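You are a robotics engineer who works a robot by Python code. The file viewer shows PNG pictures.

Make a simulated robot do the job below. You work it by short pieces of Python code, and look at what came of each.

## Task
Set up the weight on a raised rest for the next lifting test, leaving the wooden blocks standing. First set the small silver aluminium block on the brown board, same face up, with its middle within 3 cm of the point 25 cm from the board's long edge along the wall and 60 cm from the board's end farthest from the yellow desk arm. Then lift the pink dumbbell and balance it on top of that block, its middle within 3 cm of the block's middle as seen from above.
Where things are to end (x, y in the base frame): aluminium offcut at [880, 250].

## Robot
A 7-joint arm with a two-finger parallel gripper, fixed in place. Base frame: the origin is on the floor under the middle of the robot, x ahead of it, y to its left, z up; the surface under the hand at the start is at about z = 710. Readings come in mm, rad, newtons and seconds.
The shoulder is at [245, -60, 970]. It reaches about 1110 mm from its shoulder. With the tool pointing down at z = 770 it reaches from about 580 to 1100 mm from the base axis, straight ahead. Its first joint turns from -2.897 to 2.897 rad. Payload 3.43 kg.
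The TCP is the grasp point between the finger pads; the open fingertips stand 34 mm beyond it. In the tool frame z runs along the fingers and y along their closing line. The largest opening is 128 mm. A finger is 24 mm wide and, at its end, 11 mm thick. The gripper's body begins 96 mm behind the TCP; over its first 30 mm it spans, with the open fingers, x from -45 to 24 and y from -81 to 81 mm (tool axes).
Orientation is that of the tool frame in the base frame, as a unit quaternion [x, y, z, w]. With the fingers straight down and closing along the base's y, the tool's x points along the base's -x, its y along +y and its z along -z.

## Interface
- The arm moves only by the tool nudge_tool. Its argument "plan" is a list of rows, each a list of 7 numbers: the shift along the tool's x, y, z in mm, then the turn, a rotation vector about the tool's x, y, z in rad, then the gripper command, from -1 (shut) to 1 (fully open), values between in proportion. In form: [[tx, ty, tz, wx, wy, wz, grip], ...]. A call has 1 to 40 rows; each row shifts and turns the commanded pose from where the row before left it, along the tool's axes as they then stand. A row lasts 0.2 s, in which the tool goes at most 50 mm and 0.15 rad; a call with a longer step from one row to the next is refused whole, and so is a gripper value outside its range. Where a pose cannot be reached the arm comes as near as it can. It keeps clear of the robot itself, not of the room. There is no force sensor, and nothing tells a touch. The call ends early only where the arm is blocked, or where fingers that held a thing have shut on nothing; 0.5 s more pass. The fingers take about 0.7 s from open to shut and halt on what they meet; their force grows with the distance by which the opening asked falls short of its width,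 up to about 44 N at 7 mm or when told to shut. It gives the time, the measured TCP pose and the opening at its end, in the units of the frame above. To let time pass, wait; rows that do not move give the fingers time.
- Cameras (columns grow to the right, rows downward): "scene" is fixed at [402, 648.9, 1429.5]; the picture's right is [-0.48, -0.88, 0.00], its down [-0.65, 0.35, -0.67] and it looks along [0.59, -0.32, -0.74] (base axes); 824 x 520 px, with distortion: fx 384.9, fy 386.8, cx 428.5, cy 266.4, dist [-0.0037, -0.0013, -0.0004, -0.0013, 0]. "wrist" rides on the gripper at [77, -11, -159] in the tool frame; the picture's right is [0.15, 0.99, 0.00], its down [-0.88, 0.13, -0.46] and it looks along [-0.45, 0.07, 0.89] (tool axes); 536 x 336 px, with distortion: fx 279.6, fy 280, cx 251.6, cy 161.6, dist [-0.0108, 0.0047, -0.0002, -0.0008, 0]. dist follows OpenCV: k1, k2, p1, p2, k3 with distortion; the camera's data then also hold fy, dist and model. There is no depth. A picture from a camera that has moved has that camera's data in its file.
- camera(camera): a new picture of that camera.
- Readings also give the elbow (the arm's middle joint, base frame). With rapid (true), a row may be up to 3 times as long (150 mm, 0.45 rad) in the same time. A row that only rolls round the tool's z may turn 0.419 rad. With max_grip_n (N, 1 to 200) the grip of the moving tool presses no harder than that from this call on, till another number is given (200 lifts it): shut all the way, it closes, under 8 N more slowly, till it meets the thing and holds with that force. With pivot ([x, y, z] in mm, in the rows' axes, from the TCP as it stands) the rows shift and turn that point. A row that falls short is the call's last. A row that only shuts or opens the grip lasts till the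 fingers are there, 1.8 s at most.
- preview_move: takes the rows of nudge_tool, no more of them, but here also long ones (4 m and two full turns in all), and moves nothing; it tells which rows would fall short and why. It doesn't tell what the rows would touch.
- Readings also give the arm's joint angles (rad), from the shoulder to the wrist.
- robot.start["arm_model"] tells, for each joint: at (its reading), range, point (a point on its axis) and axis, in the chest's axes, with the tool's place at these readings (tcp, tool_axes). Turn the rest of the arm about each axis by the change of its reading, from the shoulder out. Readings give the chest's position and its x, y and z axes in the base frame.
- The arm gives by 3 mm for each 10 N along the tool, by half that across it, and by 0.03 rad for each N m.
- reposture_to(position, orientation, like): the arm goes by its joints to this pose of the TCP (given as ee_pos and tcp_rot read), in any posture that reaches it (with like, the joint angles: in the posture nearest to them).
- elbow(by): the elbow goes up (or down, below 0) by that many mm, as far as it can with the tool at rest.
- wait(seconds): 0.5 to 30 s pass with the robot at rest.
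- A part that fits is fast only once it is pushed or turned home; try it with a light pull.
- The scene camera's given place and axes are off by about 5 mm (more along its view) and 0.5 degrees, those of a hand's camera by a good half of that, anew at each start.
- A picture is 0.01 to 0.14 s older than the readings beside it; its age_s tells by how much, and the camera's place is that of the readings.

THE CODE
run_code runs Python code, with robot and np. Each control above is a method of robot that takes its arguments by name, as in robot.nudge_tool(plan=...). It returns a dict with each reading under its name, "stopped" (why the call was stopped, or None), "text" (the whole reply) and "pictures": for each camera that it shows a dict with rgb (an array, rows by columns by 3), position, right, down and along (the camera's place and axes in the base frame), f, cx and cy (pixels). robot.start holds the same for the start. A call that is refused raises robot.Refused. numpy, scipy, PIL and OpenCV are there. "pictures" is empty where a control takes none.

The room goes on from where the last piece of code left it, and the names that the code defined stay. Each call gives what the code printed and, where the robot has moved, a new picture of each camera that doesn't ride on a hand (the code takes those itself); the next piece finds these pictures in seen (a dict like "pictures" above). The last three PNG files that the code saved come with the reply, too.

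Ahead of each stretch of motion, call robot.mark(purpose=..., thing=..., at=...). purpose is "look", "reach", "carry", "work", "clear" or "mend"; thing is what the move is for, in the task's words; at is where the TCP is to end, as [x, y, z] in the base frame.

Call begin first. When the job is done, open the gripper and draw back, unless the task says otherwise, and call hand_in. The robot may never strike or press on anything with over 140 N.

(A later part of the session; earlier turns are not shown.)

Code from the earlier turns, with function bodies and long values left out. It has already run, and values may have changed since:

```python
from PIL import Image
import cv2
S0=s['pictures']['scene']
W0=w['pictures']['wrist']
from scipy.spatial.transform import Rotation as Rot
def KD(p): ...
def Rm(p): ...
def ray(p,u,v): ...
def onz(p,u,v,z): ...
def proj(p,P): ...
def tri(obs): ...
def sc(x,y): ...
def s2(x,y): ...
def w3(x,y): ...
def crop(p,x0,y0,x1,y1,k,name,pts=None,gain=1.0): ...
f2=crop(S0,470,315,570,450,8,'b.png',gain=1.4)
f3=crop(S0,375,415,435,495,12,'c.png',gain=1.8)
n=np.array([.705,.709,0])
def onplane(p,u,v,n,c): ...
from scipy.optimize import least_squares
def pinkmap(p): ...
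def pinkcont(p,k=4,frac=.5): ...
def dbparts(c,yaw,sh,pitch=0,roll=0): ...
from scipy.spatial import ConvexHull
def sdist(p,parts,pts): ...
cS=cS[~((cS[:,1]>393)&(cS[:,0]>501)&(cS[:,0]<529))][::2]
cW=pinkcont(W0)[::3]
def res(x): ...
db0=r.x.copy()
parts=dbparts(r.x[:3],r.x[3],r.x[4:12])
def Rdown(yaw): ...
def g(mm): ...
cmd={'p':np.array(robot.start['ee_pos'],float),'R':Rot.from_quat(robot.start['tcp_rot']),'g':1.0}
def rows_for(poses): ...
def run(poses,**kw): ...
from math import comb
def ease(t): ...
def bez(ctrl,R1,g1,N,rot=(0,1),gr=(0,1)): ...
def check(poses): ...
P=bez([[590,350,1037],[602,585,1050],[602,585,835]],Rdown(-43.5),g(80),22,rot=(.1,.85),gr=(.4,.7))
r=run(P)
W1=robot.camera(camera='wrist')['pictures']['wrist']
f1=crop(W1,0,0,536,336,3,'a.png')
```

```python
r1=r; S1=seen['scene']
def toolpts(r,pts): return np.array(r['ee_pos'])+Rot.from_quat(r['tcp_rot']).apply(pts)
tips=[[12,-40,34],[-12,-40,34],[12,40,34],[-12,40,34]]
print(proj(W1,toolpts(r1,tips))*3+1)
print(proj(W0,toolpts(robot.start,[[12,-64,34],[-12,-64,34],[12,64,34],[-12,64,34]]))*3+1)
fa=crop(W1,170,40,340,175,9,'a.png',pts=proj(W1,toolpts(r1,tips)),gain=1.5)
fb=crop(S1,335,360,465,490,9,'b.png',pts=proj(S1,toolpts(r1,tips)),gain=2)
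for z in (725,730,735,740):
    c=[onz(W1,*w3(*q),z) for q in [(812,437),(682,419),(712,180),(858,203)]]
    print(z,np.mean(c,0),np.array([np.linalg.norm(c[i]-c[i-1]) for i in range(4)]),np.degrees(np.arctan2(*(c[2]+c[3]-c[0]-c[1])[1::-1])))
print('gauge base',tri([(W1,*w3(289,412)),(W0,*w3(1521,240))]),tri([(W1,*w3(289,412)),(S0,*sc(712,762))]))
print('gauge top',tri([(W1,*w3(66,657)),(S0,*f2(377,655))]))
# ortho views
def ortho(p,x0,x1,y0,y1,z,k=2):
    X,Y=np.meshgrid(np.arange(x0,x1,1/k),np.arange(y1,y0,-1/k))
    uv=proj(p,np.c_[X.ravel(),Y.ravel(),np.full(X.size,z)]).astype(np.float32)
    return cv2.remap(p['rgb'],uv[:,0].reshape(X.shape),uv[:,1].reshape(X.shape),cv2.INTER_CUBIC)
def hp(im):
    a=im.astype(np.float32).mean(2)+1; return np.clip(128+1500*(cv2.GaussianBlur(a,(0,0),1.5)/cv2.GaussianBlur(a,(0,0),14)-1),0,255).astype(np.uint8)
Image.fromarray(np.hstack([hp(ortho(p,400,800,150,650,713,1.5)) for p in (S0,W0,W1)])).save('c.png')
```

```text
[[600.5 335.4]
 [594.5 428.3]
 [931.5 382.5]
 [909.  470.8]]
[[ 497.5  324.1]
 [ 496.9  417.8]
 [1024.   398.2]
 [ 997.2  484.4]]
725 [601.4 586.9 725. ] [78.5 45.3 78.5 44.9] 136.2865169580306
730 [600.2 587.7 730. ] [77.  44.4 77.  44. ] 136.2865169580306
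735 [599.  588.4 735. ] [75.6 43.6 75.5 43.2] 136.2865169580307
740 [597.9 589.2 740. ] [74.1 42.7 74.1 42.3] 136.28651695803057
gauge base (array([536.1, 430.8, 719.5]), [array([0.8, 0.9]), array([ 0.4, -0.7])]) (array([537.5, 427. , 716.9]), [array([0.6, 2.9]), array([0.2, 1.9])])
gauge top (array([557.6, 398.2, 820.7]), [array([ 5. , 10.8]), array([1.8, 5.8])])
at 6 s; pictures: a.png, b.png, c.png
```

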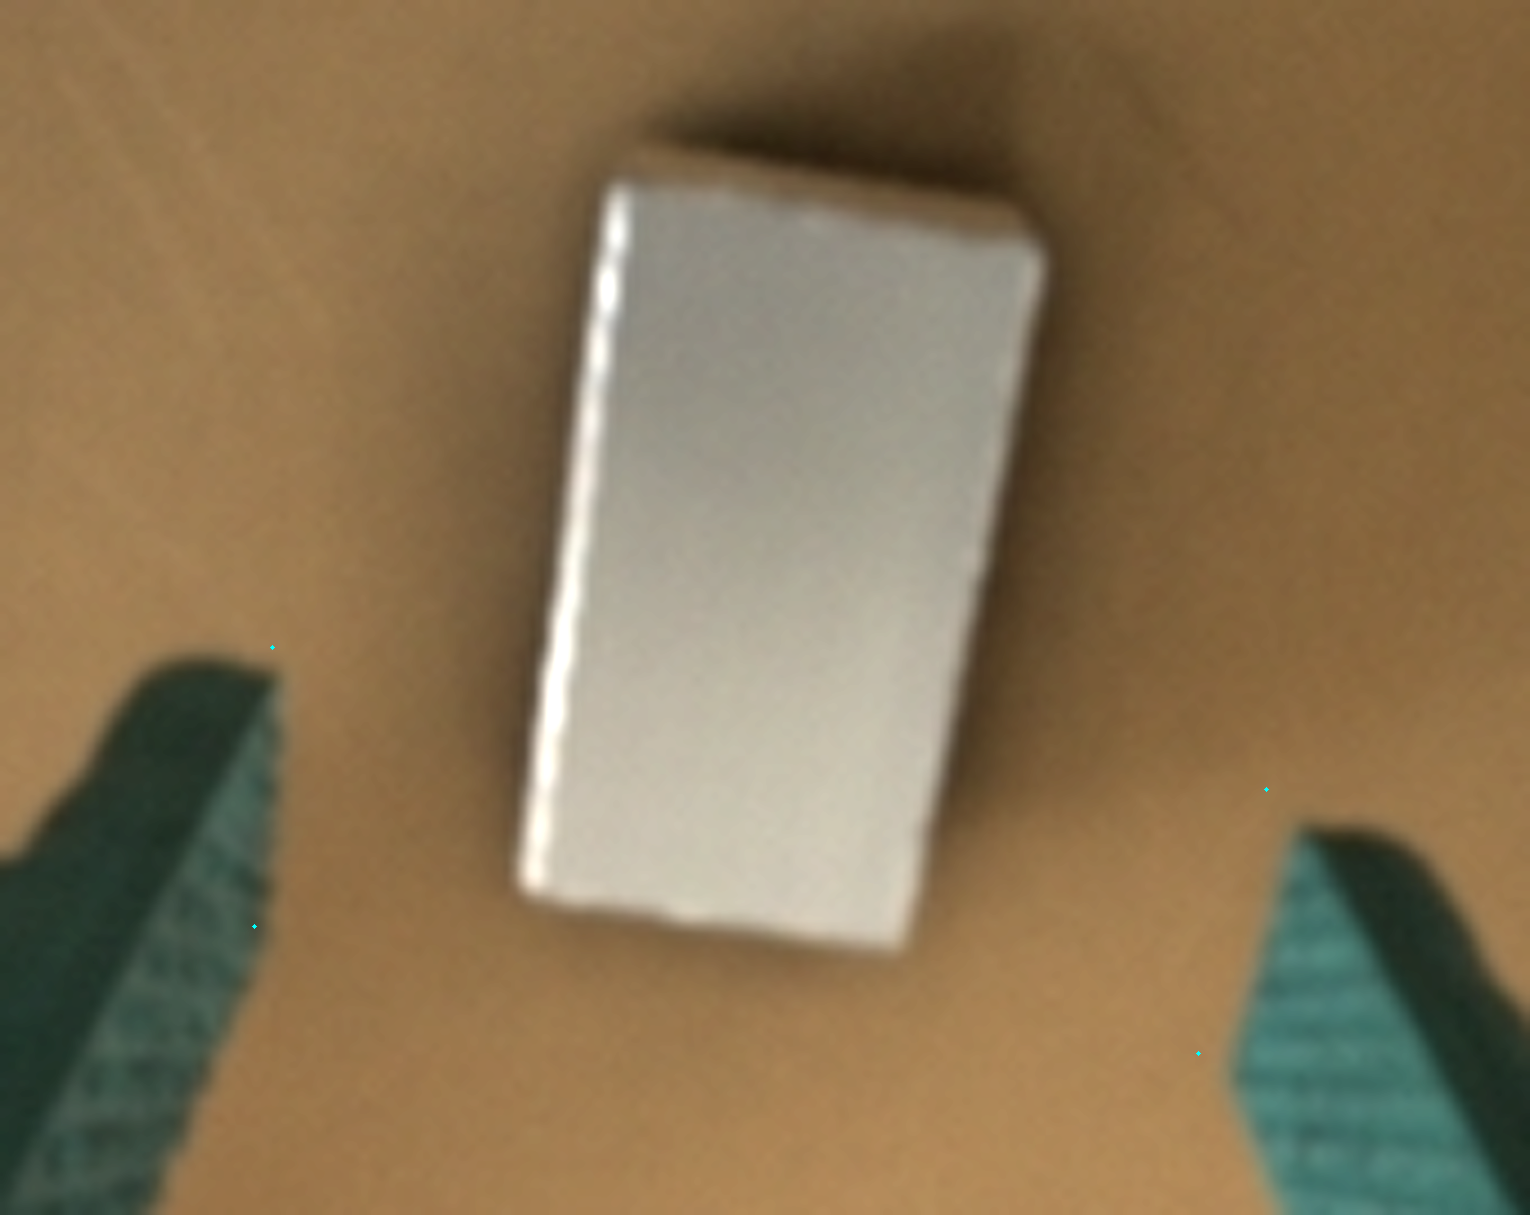

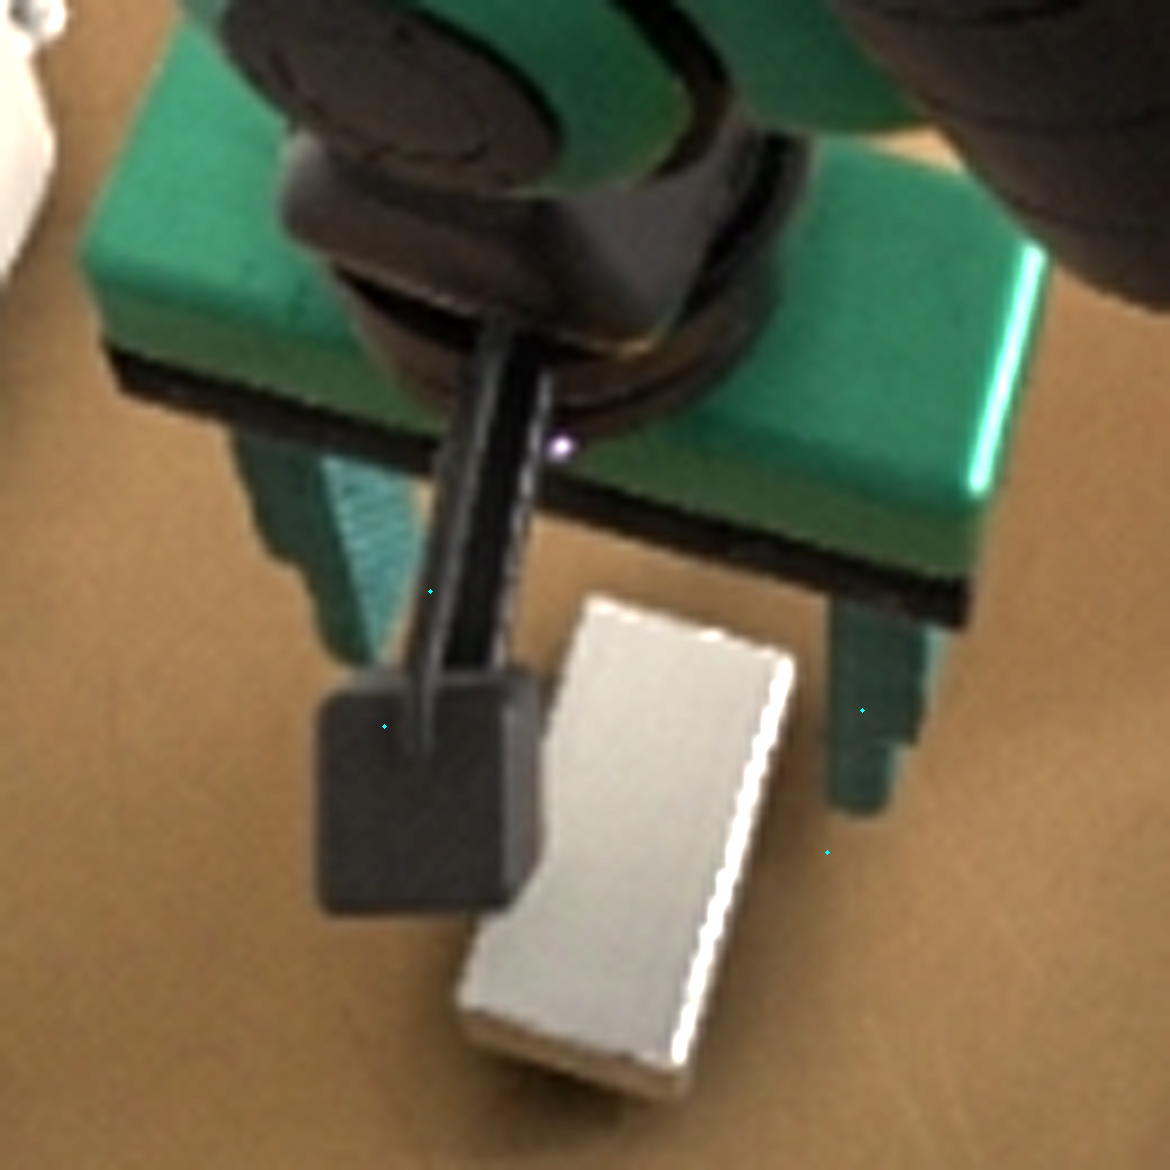

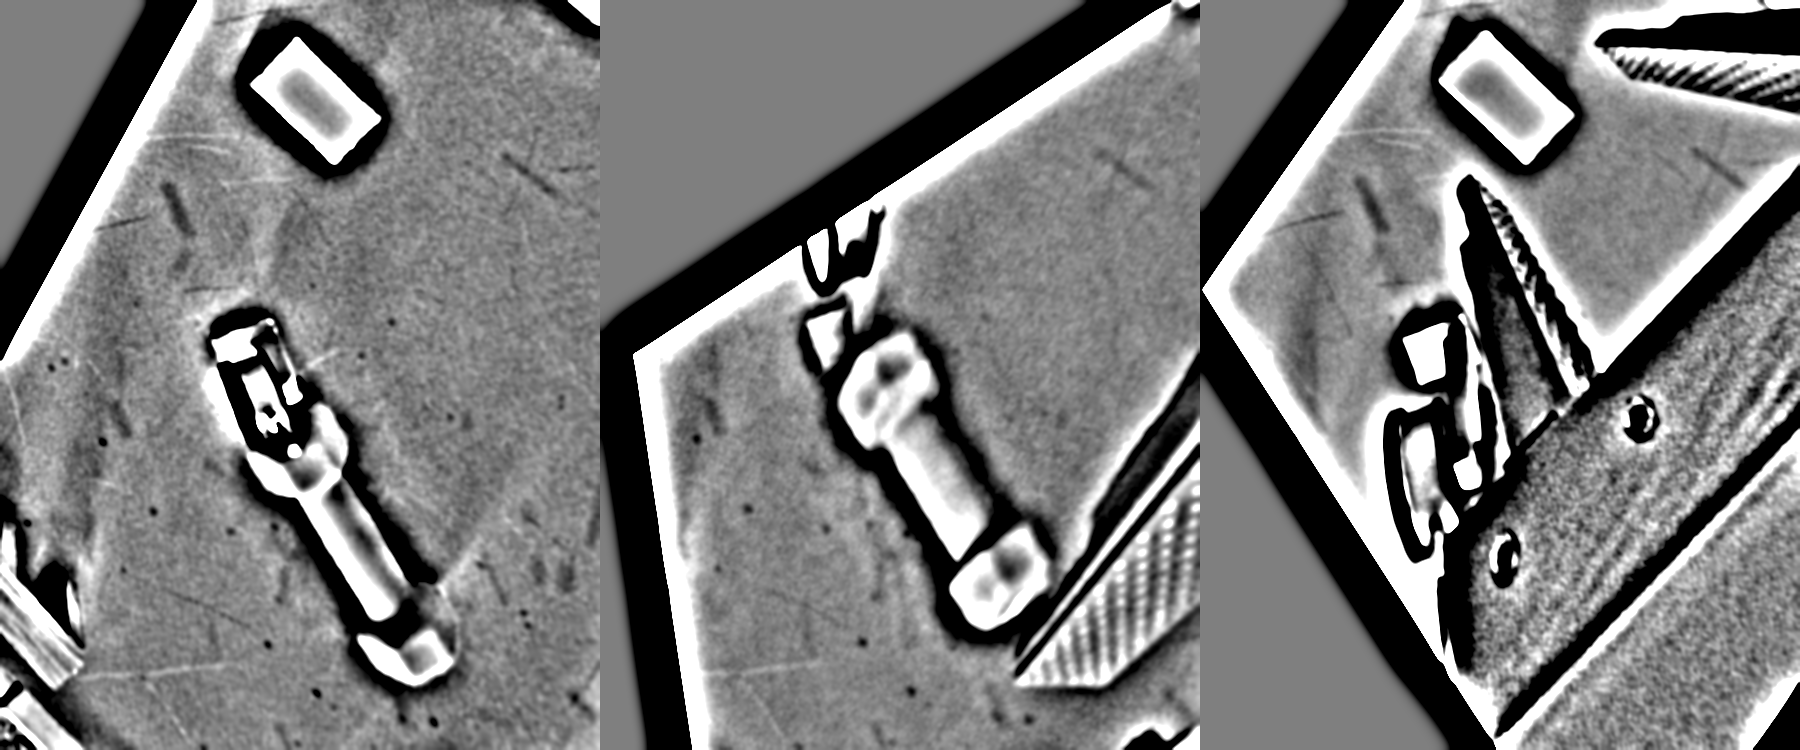

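```python
def adj(p,d):
    q=dict(p);M=Rm(p);q['position']=np.array(p['position'])+M.T@d[:3]
    M2=Rot.from_rotvec(np.radians(d[3:6])).as_matrix()@M
    q['right'],q['down'],q['along']=M2;return q
def o2(p,x,y): return tuple(proj(p,[400+(x%600)/1.5,650-y/1.5,713])[0])
PIC={'S0':S0,'W0':W0,'W1':W1}
table=[[('S0',*o2(S0,*a)),('W0',*o2(W0,*b))] for a,b in [((103,441),(697,439)),((153,511),(748,509)),((268,644),(863,642)),((316,692),(911,691)),((434,721),(1029,719)),((124,569),(718,568)),((231,531),(826,528))]]
table+=[[('S0',*o2(S0,529,174)),('W0',*o2(W0,1124,169)),('W1',*o2(W1,1719,168))],[('S0',*o2(S0,178,209)),('W1',*o2(W1,1371,204))],[('S0',*o2(S0,146,217)),('W1',*o2(W1,1340,212))]]
free=[[('S0',*s2(1312,447)),('W0',*w3(647,568))],[('S0',*s2(1236,435)),('W0',*w3(759,687))],[('S0',*s2(1235,482)),('W0',*w3(901,602))],[('S0',*sc(712,762)),('W0',*w3(1521,240)),('W1',*w3(289,412))]]
known=[('W1',r1,[1,-1,40],fa(280,677)),('W1',r1,[-1,-1,40],fa(270,935)),('W1',r1,[1,1,40],fa(1297,829)),('W1',r1,[-1,1,40],fa(1228,1075)),
('W0',robot.start,[1,-1,64],w3(500,331)),('W0',robot.start,[-1,-1,64],w3(501,417)),('W0',robot.start,[1,1,64],w3(1037,409)),('W0',robot.start,[-1,1,64],w3(1010,490)),
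('S0',r1,[1,-1,40],fb(830,812))]
blk=[('S0',[-1,1,1],f3(306,135)),('S0',[-1,-1,1],f3(580,214)),('S0',[1,-1,1],f3(435,762)),('S0',[1,1,1],f3(131,677)),('S0',[1,-1,0],f3(428,810)),
('W1',[-1,1,1],fa(906,951)),('W1',[-1,-1,1],fa(518,897)),('W1',[1,-1,1],fa(608,180)),('W1',[1,1,1],fa(1047,246)),('W1',[1,1,0],fa(1015,203))]
def ba(x):
    C={k:adj(p,x[:6] if k[0]=='S' else x[6:12]) for k,p in PIC.items()};zt=x[12];hw,ex=x[13:15];bx,by,byaw,L,Wd,H=x[15:21]
    o=[x[:6]/[4,4,6,.4,.4,.4],x[6:12]/[2,2,3,.25,.25,.25],[(zt-710)/4,(hw-11)/1,ex/1.5]]
    for t in table:
        X=np.mean([onz(C[k],u,v,zt) for k,u,v in t if k[0]=='W'],0)
        o+=[(proj(C[k],X)[0]-[u,v])/.7 for k,u,v in t]
    for t in free:
        X=tri([(C[k],u,v) for k,u,v in t])[0];o+=[(proj(C[k],X)[0]-[u,v])/.8 for k,u,v in t]
    for k,rr,(a,b,h),uv in known: o.append((proj(C[k],toolpts(rr,[a*hw,b*(h+ex),34]))[0]-uv)/.8)
    Rb=Rot.from_euler('z',byaw,degrees=True)
    for k,(a,b,c),uv in blk: o.append((proj(C[k],np.array([bx,by,zt+c*H])+Rb.apply([a*L/2,-b*Wd/2,0]))[0]-uv)/.6)
    return np.concatenate(o)
sol=least_squares(ba,np.r_[np.zeros(12),712,11,1,598,588,136.4,75,43,22])
J=sol.jac;sd=np.sqrt(np.diag(np.linalg.inv(J.T@J)))
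print(np.round(sol.x,2).tolist());print(sd);print(np.std(sol.fun))
```

```text
[-1.5, 0.36, -4.28, 0.4, -0.02, 0.42, -1.72, -1.83, 1.36, 0.03, 0.01, 0.31, 708.65, 11.15, 0.75, 596.05, 588.02, 136.69, 74.63, 42.39, 28.5]
[2.7 2.8 2.6 0.2 0.2 0.1 0.5 0.6 1.8 0.2 0.1 0.1 1.6 0.2 0.5 0.8 0.6 0.3
 0.9 0.5 2.6]
0.4472111035442237
at 6 s; pictures: none, as the robot has not moved
```

```python
cal=sol.x.copy()
robot.mark(purpose='reach',thing='small silver aluminium block',at=[596.5,588.5,751.5])
P=bez([[596.5,588.5,800],[596.5,588.5,751.5]],Rdown(-43.5),g(70),6)
P+=[(P[-1][0],P[-1][1],g(70)),(P[-1][0],P[-1][1],-1.0)]
r2=run(P,max_grip_n=30)
W2=robot.camera(camera='wrist')['pictures']['wrist']
fa2=crop(W2,170,60,340,210,8,'a.png',gain=1.3)
```

```text
time: 8.4
ee_pos: [596.1, 589.8, 752.3]
tcp_rot: [0.369, 0.929, -0.003, 0.001]
opening: 42.7
joint angles: [-0.967, 0.929, 0.307, 1.288, 0.426, 0.902, 1.571]
elbow: [454.6, 268.2, 1212.4]
joints allow a turn about the tool's z of: [2.094, -5.76]
chest position: [258.8, 0.7, 966.8]
chest axes: [[0.9999, 0.0, -0.0137], [0.0, 1.0, 0.0], [0.0137, 0.0, 0.9999]]
stopped None cmd [596.5 588.5 751.5] err [-0.4  1.3  0.8] rot err deg [-0.4  0.   0.2]
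at 8 s; pictures: scene, a.png
```

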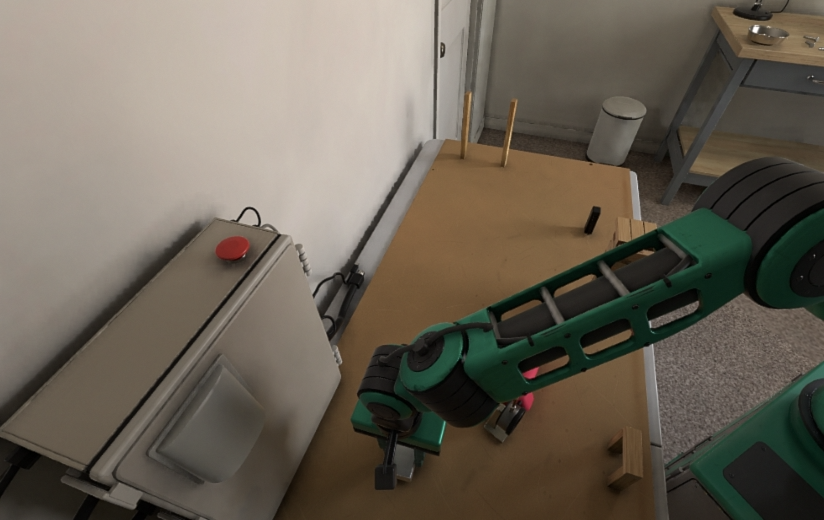

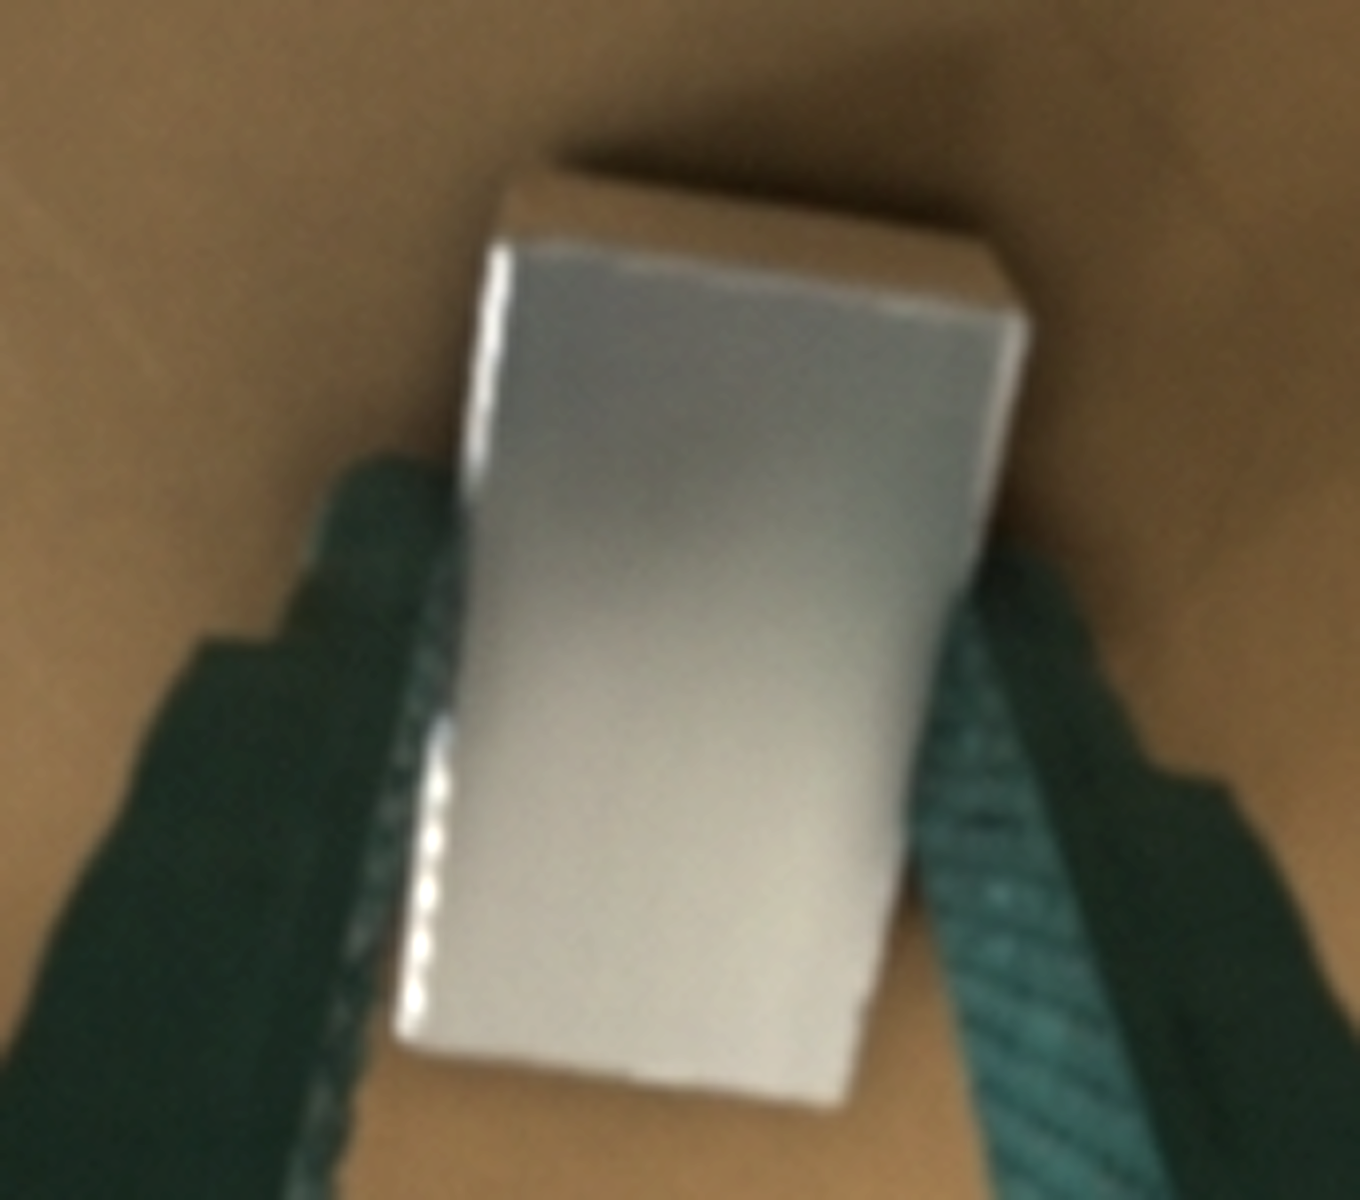

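```python
PIC['W2']=W2
blk+=[('W2',[-1,1,1],fa2(845,1108)),('W2',[-1,-1,1],fa2(395,1046)),('W2',[1,-1,1],fa2(491,236)),('W2',[1,1,1],fa2(1029,311)),('W2',[1,1,0],fa2(987,238)),('W2',[1,-1,0],fa2(518,169))]
sol=least_squares(ba,cal);J=sol.jac;sd=np.sqrt(np.diag(np.linalg.inv(J.T@J)))
print(np.round(sol.x,2).tolist());print(sd);print(np.std(sol.fun));cal=sol.x.copy()
P=bez([[596.5,588.5,850],[640,535,860],[880,250,880],[880,250,830],[880,250,757]],Rdown(-58.7),-1,18,rot=(.15,.8))
P=P[:-1]+[(np.array([880,250,z]),Rdown(-58.7),-1) for z in (754,751.5)]
pv=check(P)
if 'every row' in pv['text']:
    robot.mark(purpose='carry',thing='small silver aluminium block',at=[880,250,751.5])
    r3=run(P)
    W3=robot.camera(camera='wrist')['pictures']['wrist']
    fa3=crop(W3,170,60,340,210,8,'a.png',gain=1.3)
```

```text
[-2.1, 0.25, -4.87, 0.44, -0.07, 0.34, -2.02, -0.84, 1.41, -0.25, -0.06, 0.17, 708.5, 11.16, 0.75, 596.36, 588.52, 136.55, 75.57, 42.43, 25.8]
[2.7 2.8 2.6 0.2 0.2 0.1 0.4 0.5 1.7 0.1 0.1 0.1 1.5 0.2 0.5 0.6 0.4 0.2
 0.6 0.3 1.2]
0.5756108811326074
max step 45.053243354189384 0.034
[[596.5 588.4 756.3]
 [597.3 587.5 770.1]
 [601.4 582.6 790.6]
 [612.9 568.7 812.1]
 [631.8 545.9 828.3]
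 [655.3 517.8 839.4]
 [681.7 486.3 846.8]
 [709.7 452.8 851.2]
 [738.6 418.3 853.3]
 [767.6 383.8 852.9]
 [795.8 350.2 850. ]
 [822.3 318.6 844. ]
 [846.1 290.3 834.1]
 [865.4 267.4 818.5]
 [876.6 254.1 796.6]
 [879.7 250.4 775.6]
 [880.  250.  761.8]
 [880.  250.  754. ]
 [880.  250.  751.5]]
every row is in reach
time: 11.1
ee_pos: [741.1, 412.0, 854.5]
tcp_rot: [0.439, 0.899, 0.0, -0.002]
opening: 0.0
joint angles: [-0.627, 0.684, 0.3, 1.473, 0.353, 0.967, 1.477]
elbow: [494.8, 136.9, 1296.7]
joints allow a turn about the tool's z of: [2.094, -5.411]
chest position: [259.0, 0.8, 966.7]
chest axes: [[0.9999, 0.0, -0.0138], [0.0, 1.0, -0.0001], [0.0138, 0.0001, 0.9999]]
stopped in row 10: the held thing left the tool; the commanded pose is now the measured one
stopped stopped in row 10: the held thing left the tool; the commanded pose is now the measured one cmd [880.  250.  751.5] err [-138.9  162.   103. ] rot err deg [0.1 0.2 6.6]
at 11 s; pictures: scene, a.png
```

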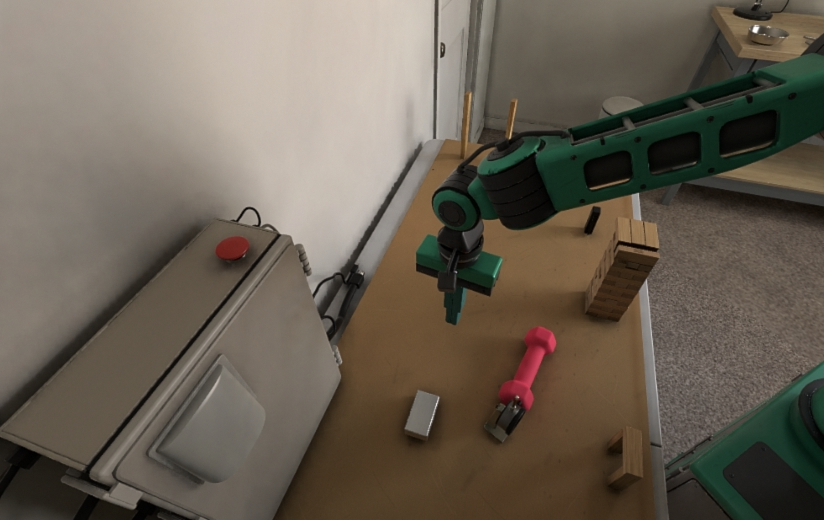

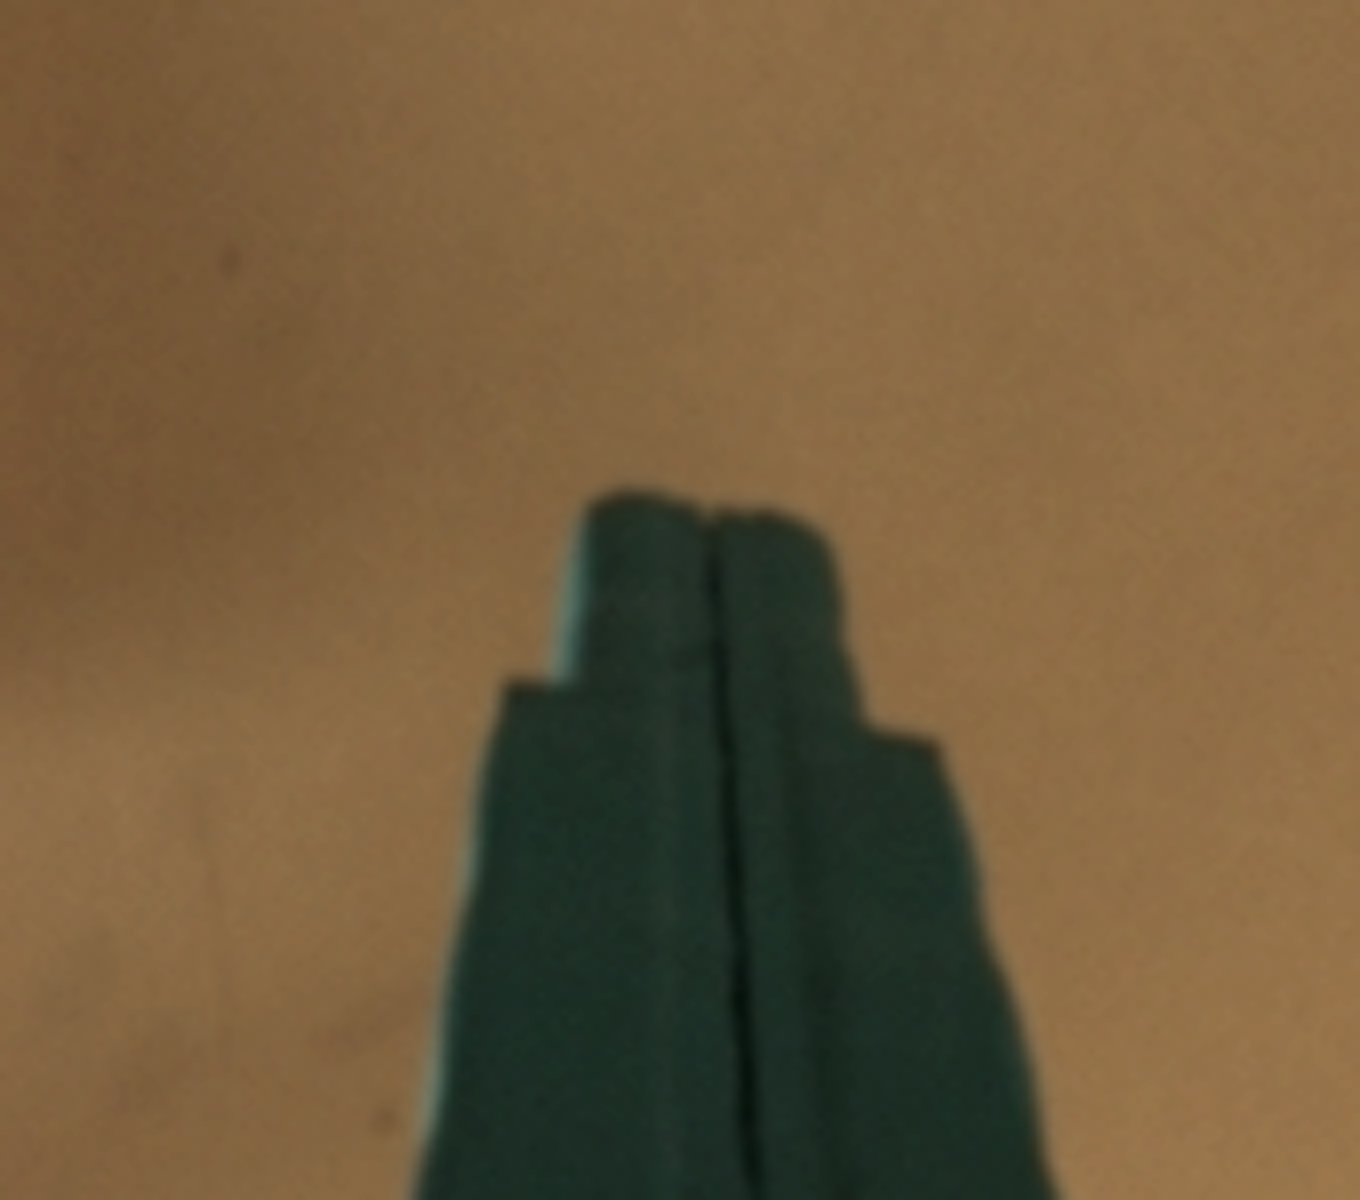

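```python
cmd['p']=np.array(r3['ee_pos'],float);cmd['R']=Rot.from_quat(r3['tcp_rot']);cmd['g']=-1.0
def run(poses,**kw):
    r=robot.nudge_tool(plan=rows_for(poses),**kw)
    cmd['p'],cmd['R'],cmd['g']=np.array(poses[-1][0],float),poses[-1][1],poses[-1][2]
    print(r['text']);print('cmd',cmd['p'],'err',np.array(r['ee_pos'])-cmd['p'],'rot err deg',np.degrees((Rot.from_quat(r['tcp_rot'])*cmd['R'].inv()).as_rotvec()))
    if r['stopped']: cmd['p'],cmd['R']=np.array(r['ee_pos'],float),Rot.from_quat(r['tcp_rot'])
    return r
S3=seen['scene']
fs3=crop(S3,385,375,460,455,12,'b.png',gain=1.8)
crop(W3,0,0,536,336,3,'a.png')
```

```text
at 11 s; pictures: b.png, a.png
```

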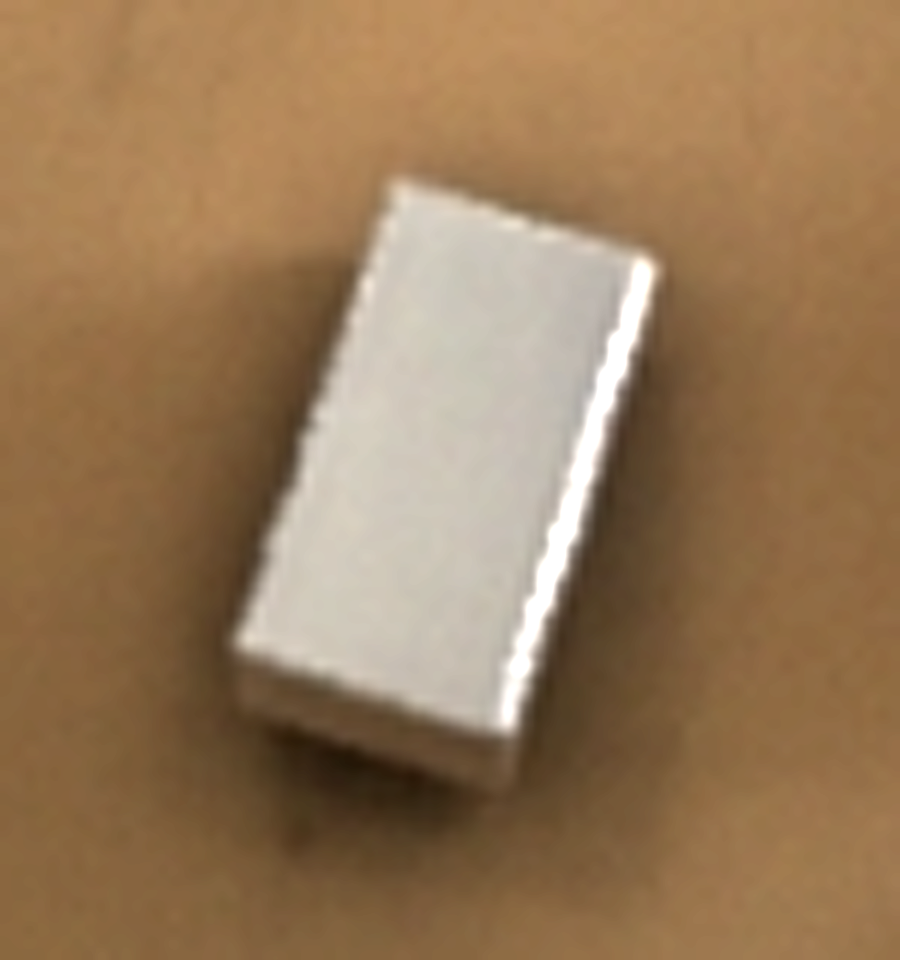

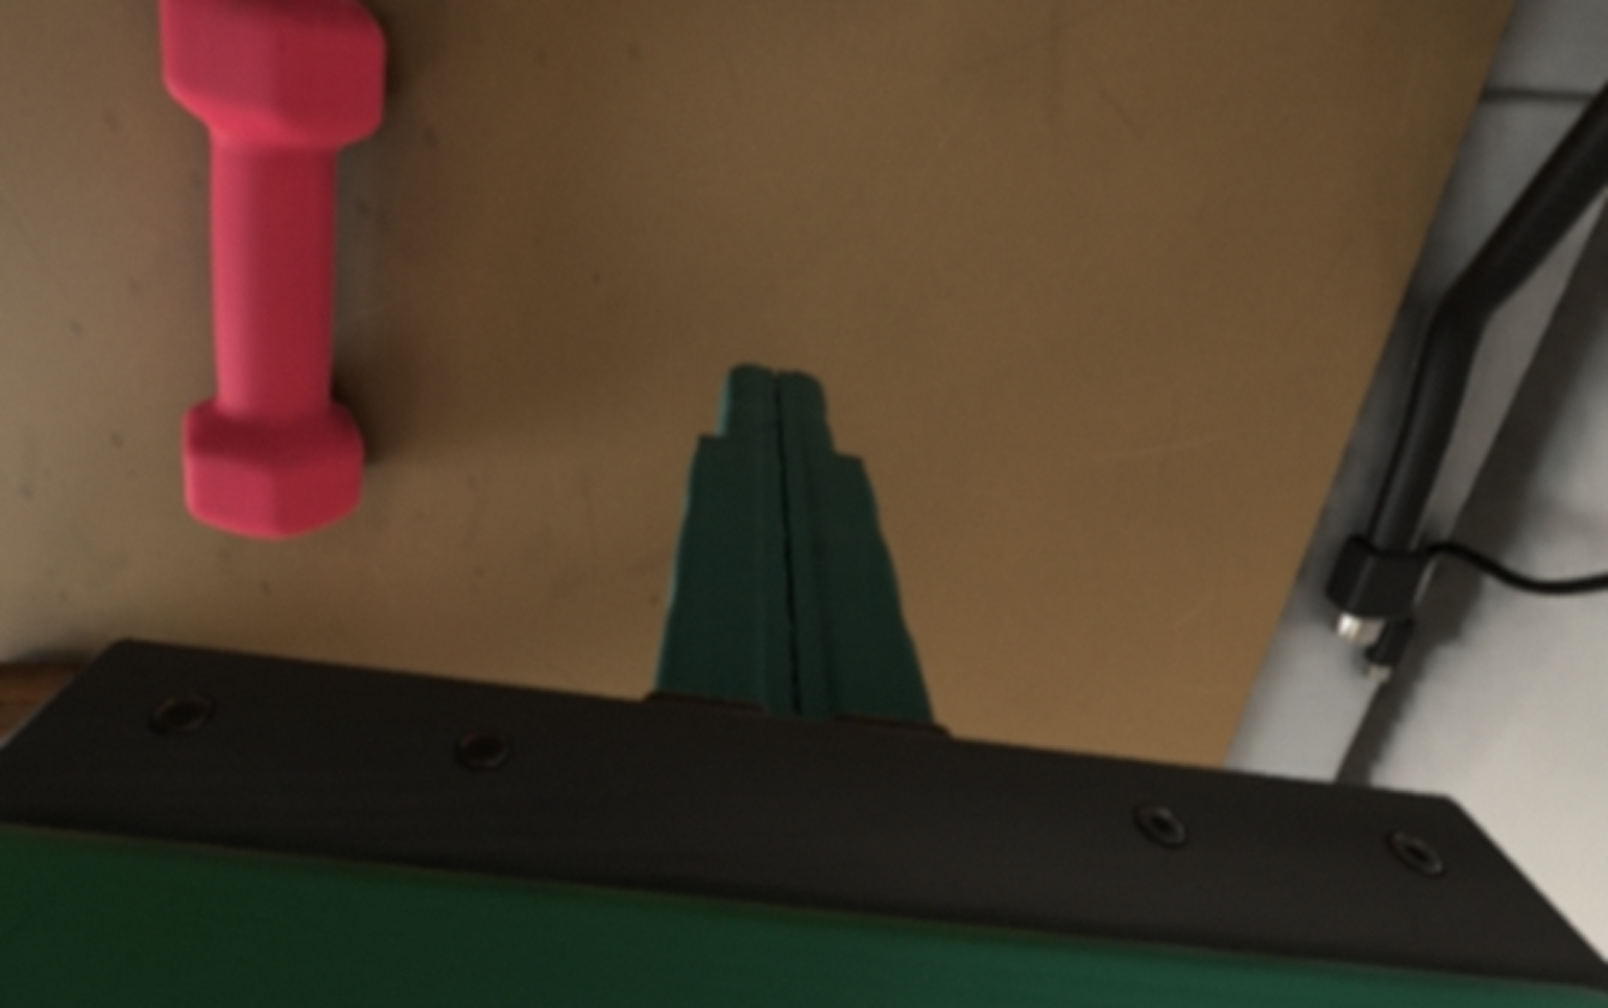

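```python
cS_=lambda p:adj(p,cal[:6]); cW_=lambda p:adj(p,cal[6:12])
zt=cal[12];H=cal[20]
c=[onz(cS_(S3),*fs3(*q),zt+H) for q in [(395,179),(660,261),(516,734),(234,646)]]
bc=np.mean(c,0);print(bc,np.array([np.linalg.norm(c[i]-c[i-1]) for i in range(4)]),np.degrees(np.arctan2(*(c[2]+c[3]-c[0]-c[1])[1::-1])))
def pinkcont2(p,k=4):
    m=cv2.resize(pinkmap(p),None,fx=k,fy=k,interpolation=cv2.INTER_CUBIC).astype(np.float32)
    ms=cv2.GaussianBlur(m,(0,0),2);ker=cv2.getStructuringElement(cv2.MORPH_ELLIPSE,(5*k+1,5*k+1))
    hi=cv2.dilate(ms,ker);lo=cv2.erode(ms,ker)
    mask=((m>(hi+lo)/2)&(hi>45))|(lo>35)
    cs,_=cv2.findContours(mask.astype(np.uint8),cv2.RETR_EXTERNAL,cv2.CHAIN_APPROX_NONE)
    c=np.vstack([c[:,0] for c in cs if len(c)>150]).astype(float)
    return (c+.5)/k-.5
cS=pinkcont2(S0);cS=cS[(cS[:,0]>450)&(cS[:,1]>300)];cS=cS[~((cS[:,1]>393)&(cS[:,0]>500)&(cS[:,0]<529))][::3]
cW=pinkcont2(W0)[::4];cW3=pinkcont2(W3);cW3=cW3[cW3[:,1]>2][::4]
def res(x):
    parts=dbparts(x[:3],x[3],x[4:12])
    return np.r_[sdist(cS_(S0),parts,cS+x[12:14])-x[16],sdist(cW_(W0),parts,cW+x[14:16])-x[16],sdist(cW_(W3),parts,cW3)-x[16],x[12:16]*.7,(x[16]-.2)*5]
r=least_squares(res,np.r_[db0[:12],0,0,0,0,0.2],loss='soft_l1',f_scale=.3,x_scale=[1,1,1,.01]+[1]*13)
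print(r.x,np.degrees(r.x[3]),np.std(r.fun)); db1=r.x.copy()
parts=dbparts(r.x[:3],r.x[3],r.x[4:12])
crop(W3,30,0,160,190,6,'a.png',pts=np.vstack([proj(cW_(W3),np.vstack(parts))]))
```

```text
[641.8 531.1 734.3] [75.2 43.7 74.4 43.5] 134.34840422463392
[621.3 306.9 736.7   2.1  17.1  16.5  44.7  55.5  79.   86.8  30.9  23.7
  -0.9   0.    0.5   1.    0. ] 121.79995327361968 0.43960305964096136
at 11 s; pictures: a.png
```

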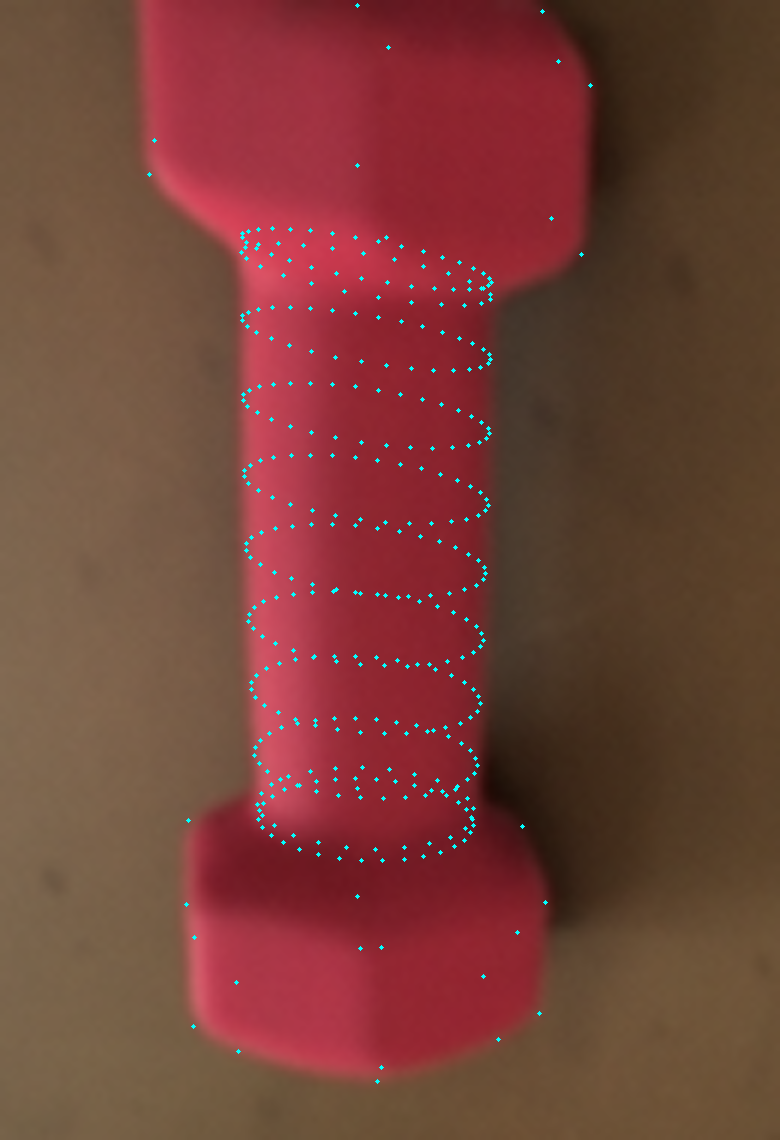

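```python
robot.mark(purpose='mend',thing='small silver aluminium block',at=[642,531,747])
P=bez([[650,521,865],[642,531,840],[642,531,747]],Rdown(-45.6),g(72),11,rot=(0,.7),gr=(0,.18))
r4=run(P,max_grip_n=200)
W4=robot.camera(camera='wrist')['pictures']['wrist']
L,Wd=cal[18:20]
def box(c,yaw,z0=None):
    Rb=Rot.from_euler('z',yaw,degrees=True);z0=zt if z0 is None else z0
    return np.array([np.array([c[0],c[1],z0+k*H])+Rb.apply([a*L/2,b*Wd/2,0]) for a in(1,-1) for b in(1,-1) for k in(0,1)])
fa4=crop(W4,170,60,340,210,8,'a.png',gain=1.3,pts=proj(cW_(W4),box(r4['ee_pos'],-45.6)))
```

```text
time: 13.7
ee_pos: [642.4, 530.5, 746.2]
tcp_rot: [0.389, 0.921, 0.0, 0.0]
opening: 71.9
joint angles: [-0.838, 0.885, 0.344, 1.405, 0.419, 0.833, 1.541]
elbow: [485.0, 231.9, 1228.0]
joints allow a turn about the tool's z of: [2.094, -5.585]
chest position: [258.9, 0.8, 966.7]
chest axes: [[0.9999, 0.0, -0.0138], [0.0, 1.0, -0.0001], [0.0138, 0.0001, 0.9999]]
cmd [642. 531. 747.] err [ 0.4 -0.5 -0.8] rot err deg [ 0.   0.  -0.2]
at 14 s; pictures: scene, a.png
```

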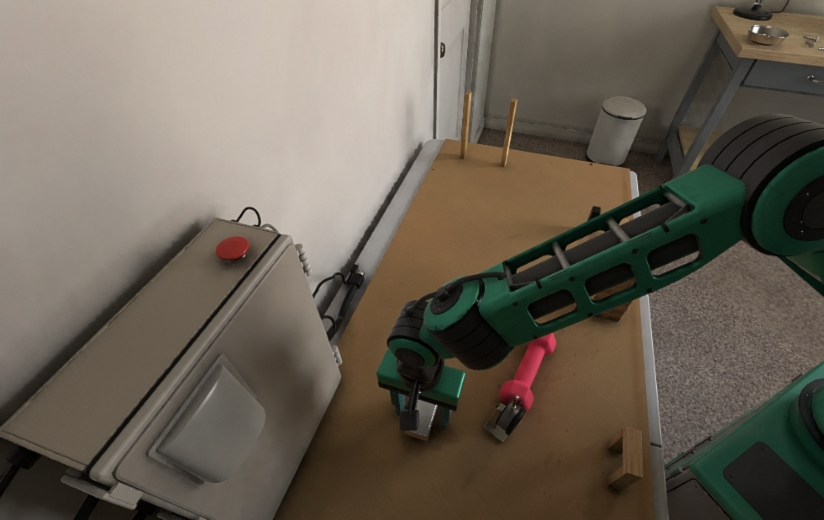

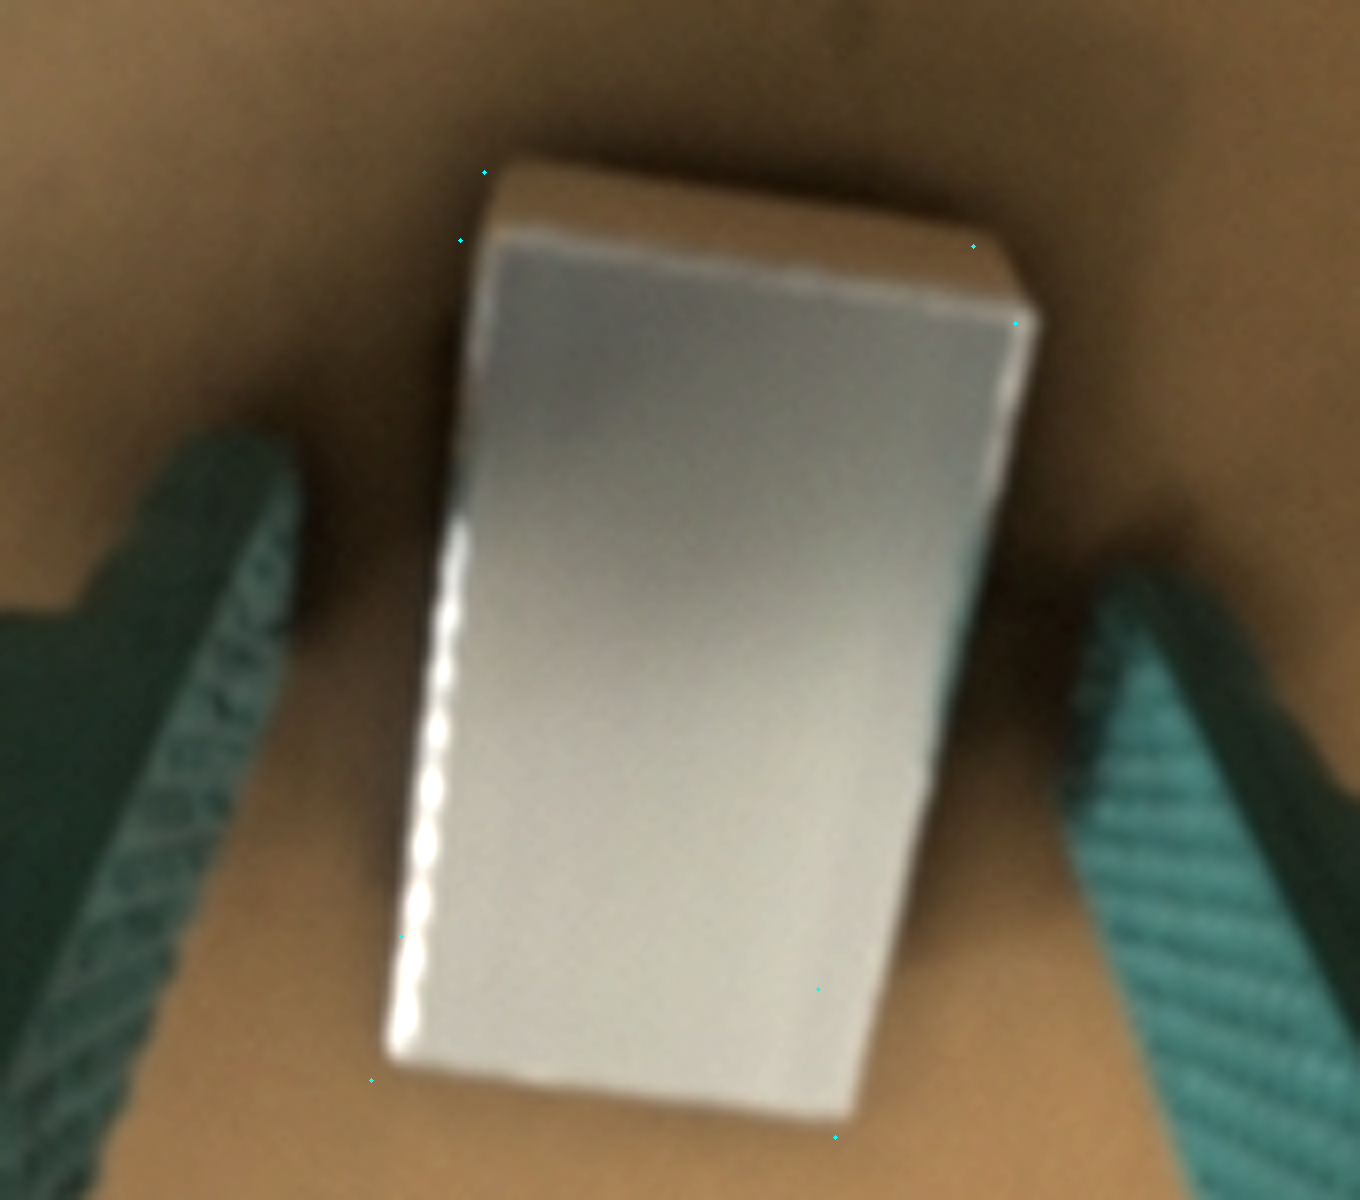

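```python
q=np.array([642,532.5,747.])
robot.mark(purpose='mend',thing='small silver aluminium block',at=q.tolist())
r5=run([(q,cmd['R'],g(56)),(q,cmd['R'],-1),(q,cmd['R'],-1)])
W5=robot.camera(camera='wrist')['pictures']['wrist']
fa5=crop(W5,170,60,340,210,8,'a.png',gain=1.3,pts=proj(cW_(W5),box(r5['ee_pos'],-45.6)))
```

```text
time: 15.3
ee_pos: [644.2, 533.2, 748.0]
tcp_rot: [0.389, 0.921, 0.0, 0.0]
opening: 42.5
joint angles: [-0.838, 0.885, 0.344, 1.398, 0.419, 0.838, 1.539]
elbow: [487.4, 227.6, 1228.4]
joints allow a turn about the tool's z of: [2.094, -5.585]
chest position: [258.9, 0.8, 966.7]
chest axes: [[0.9999, 0.0, -0.0138], [0.0, 1.0, -0.0001], [0.0138, 0.0001, 0.9999]]
cmd [642.  532.5 747. ] err [2.2 0.7 1. ] rot err deg [ 0.   0.  -0.2]
at 15 s; pictures: scene, a.png
```

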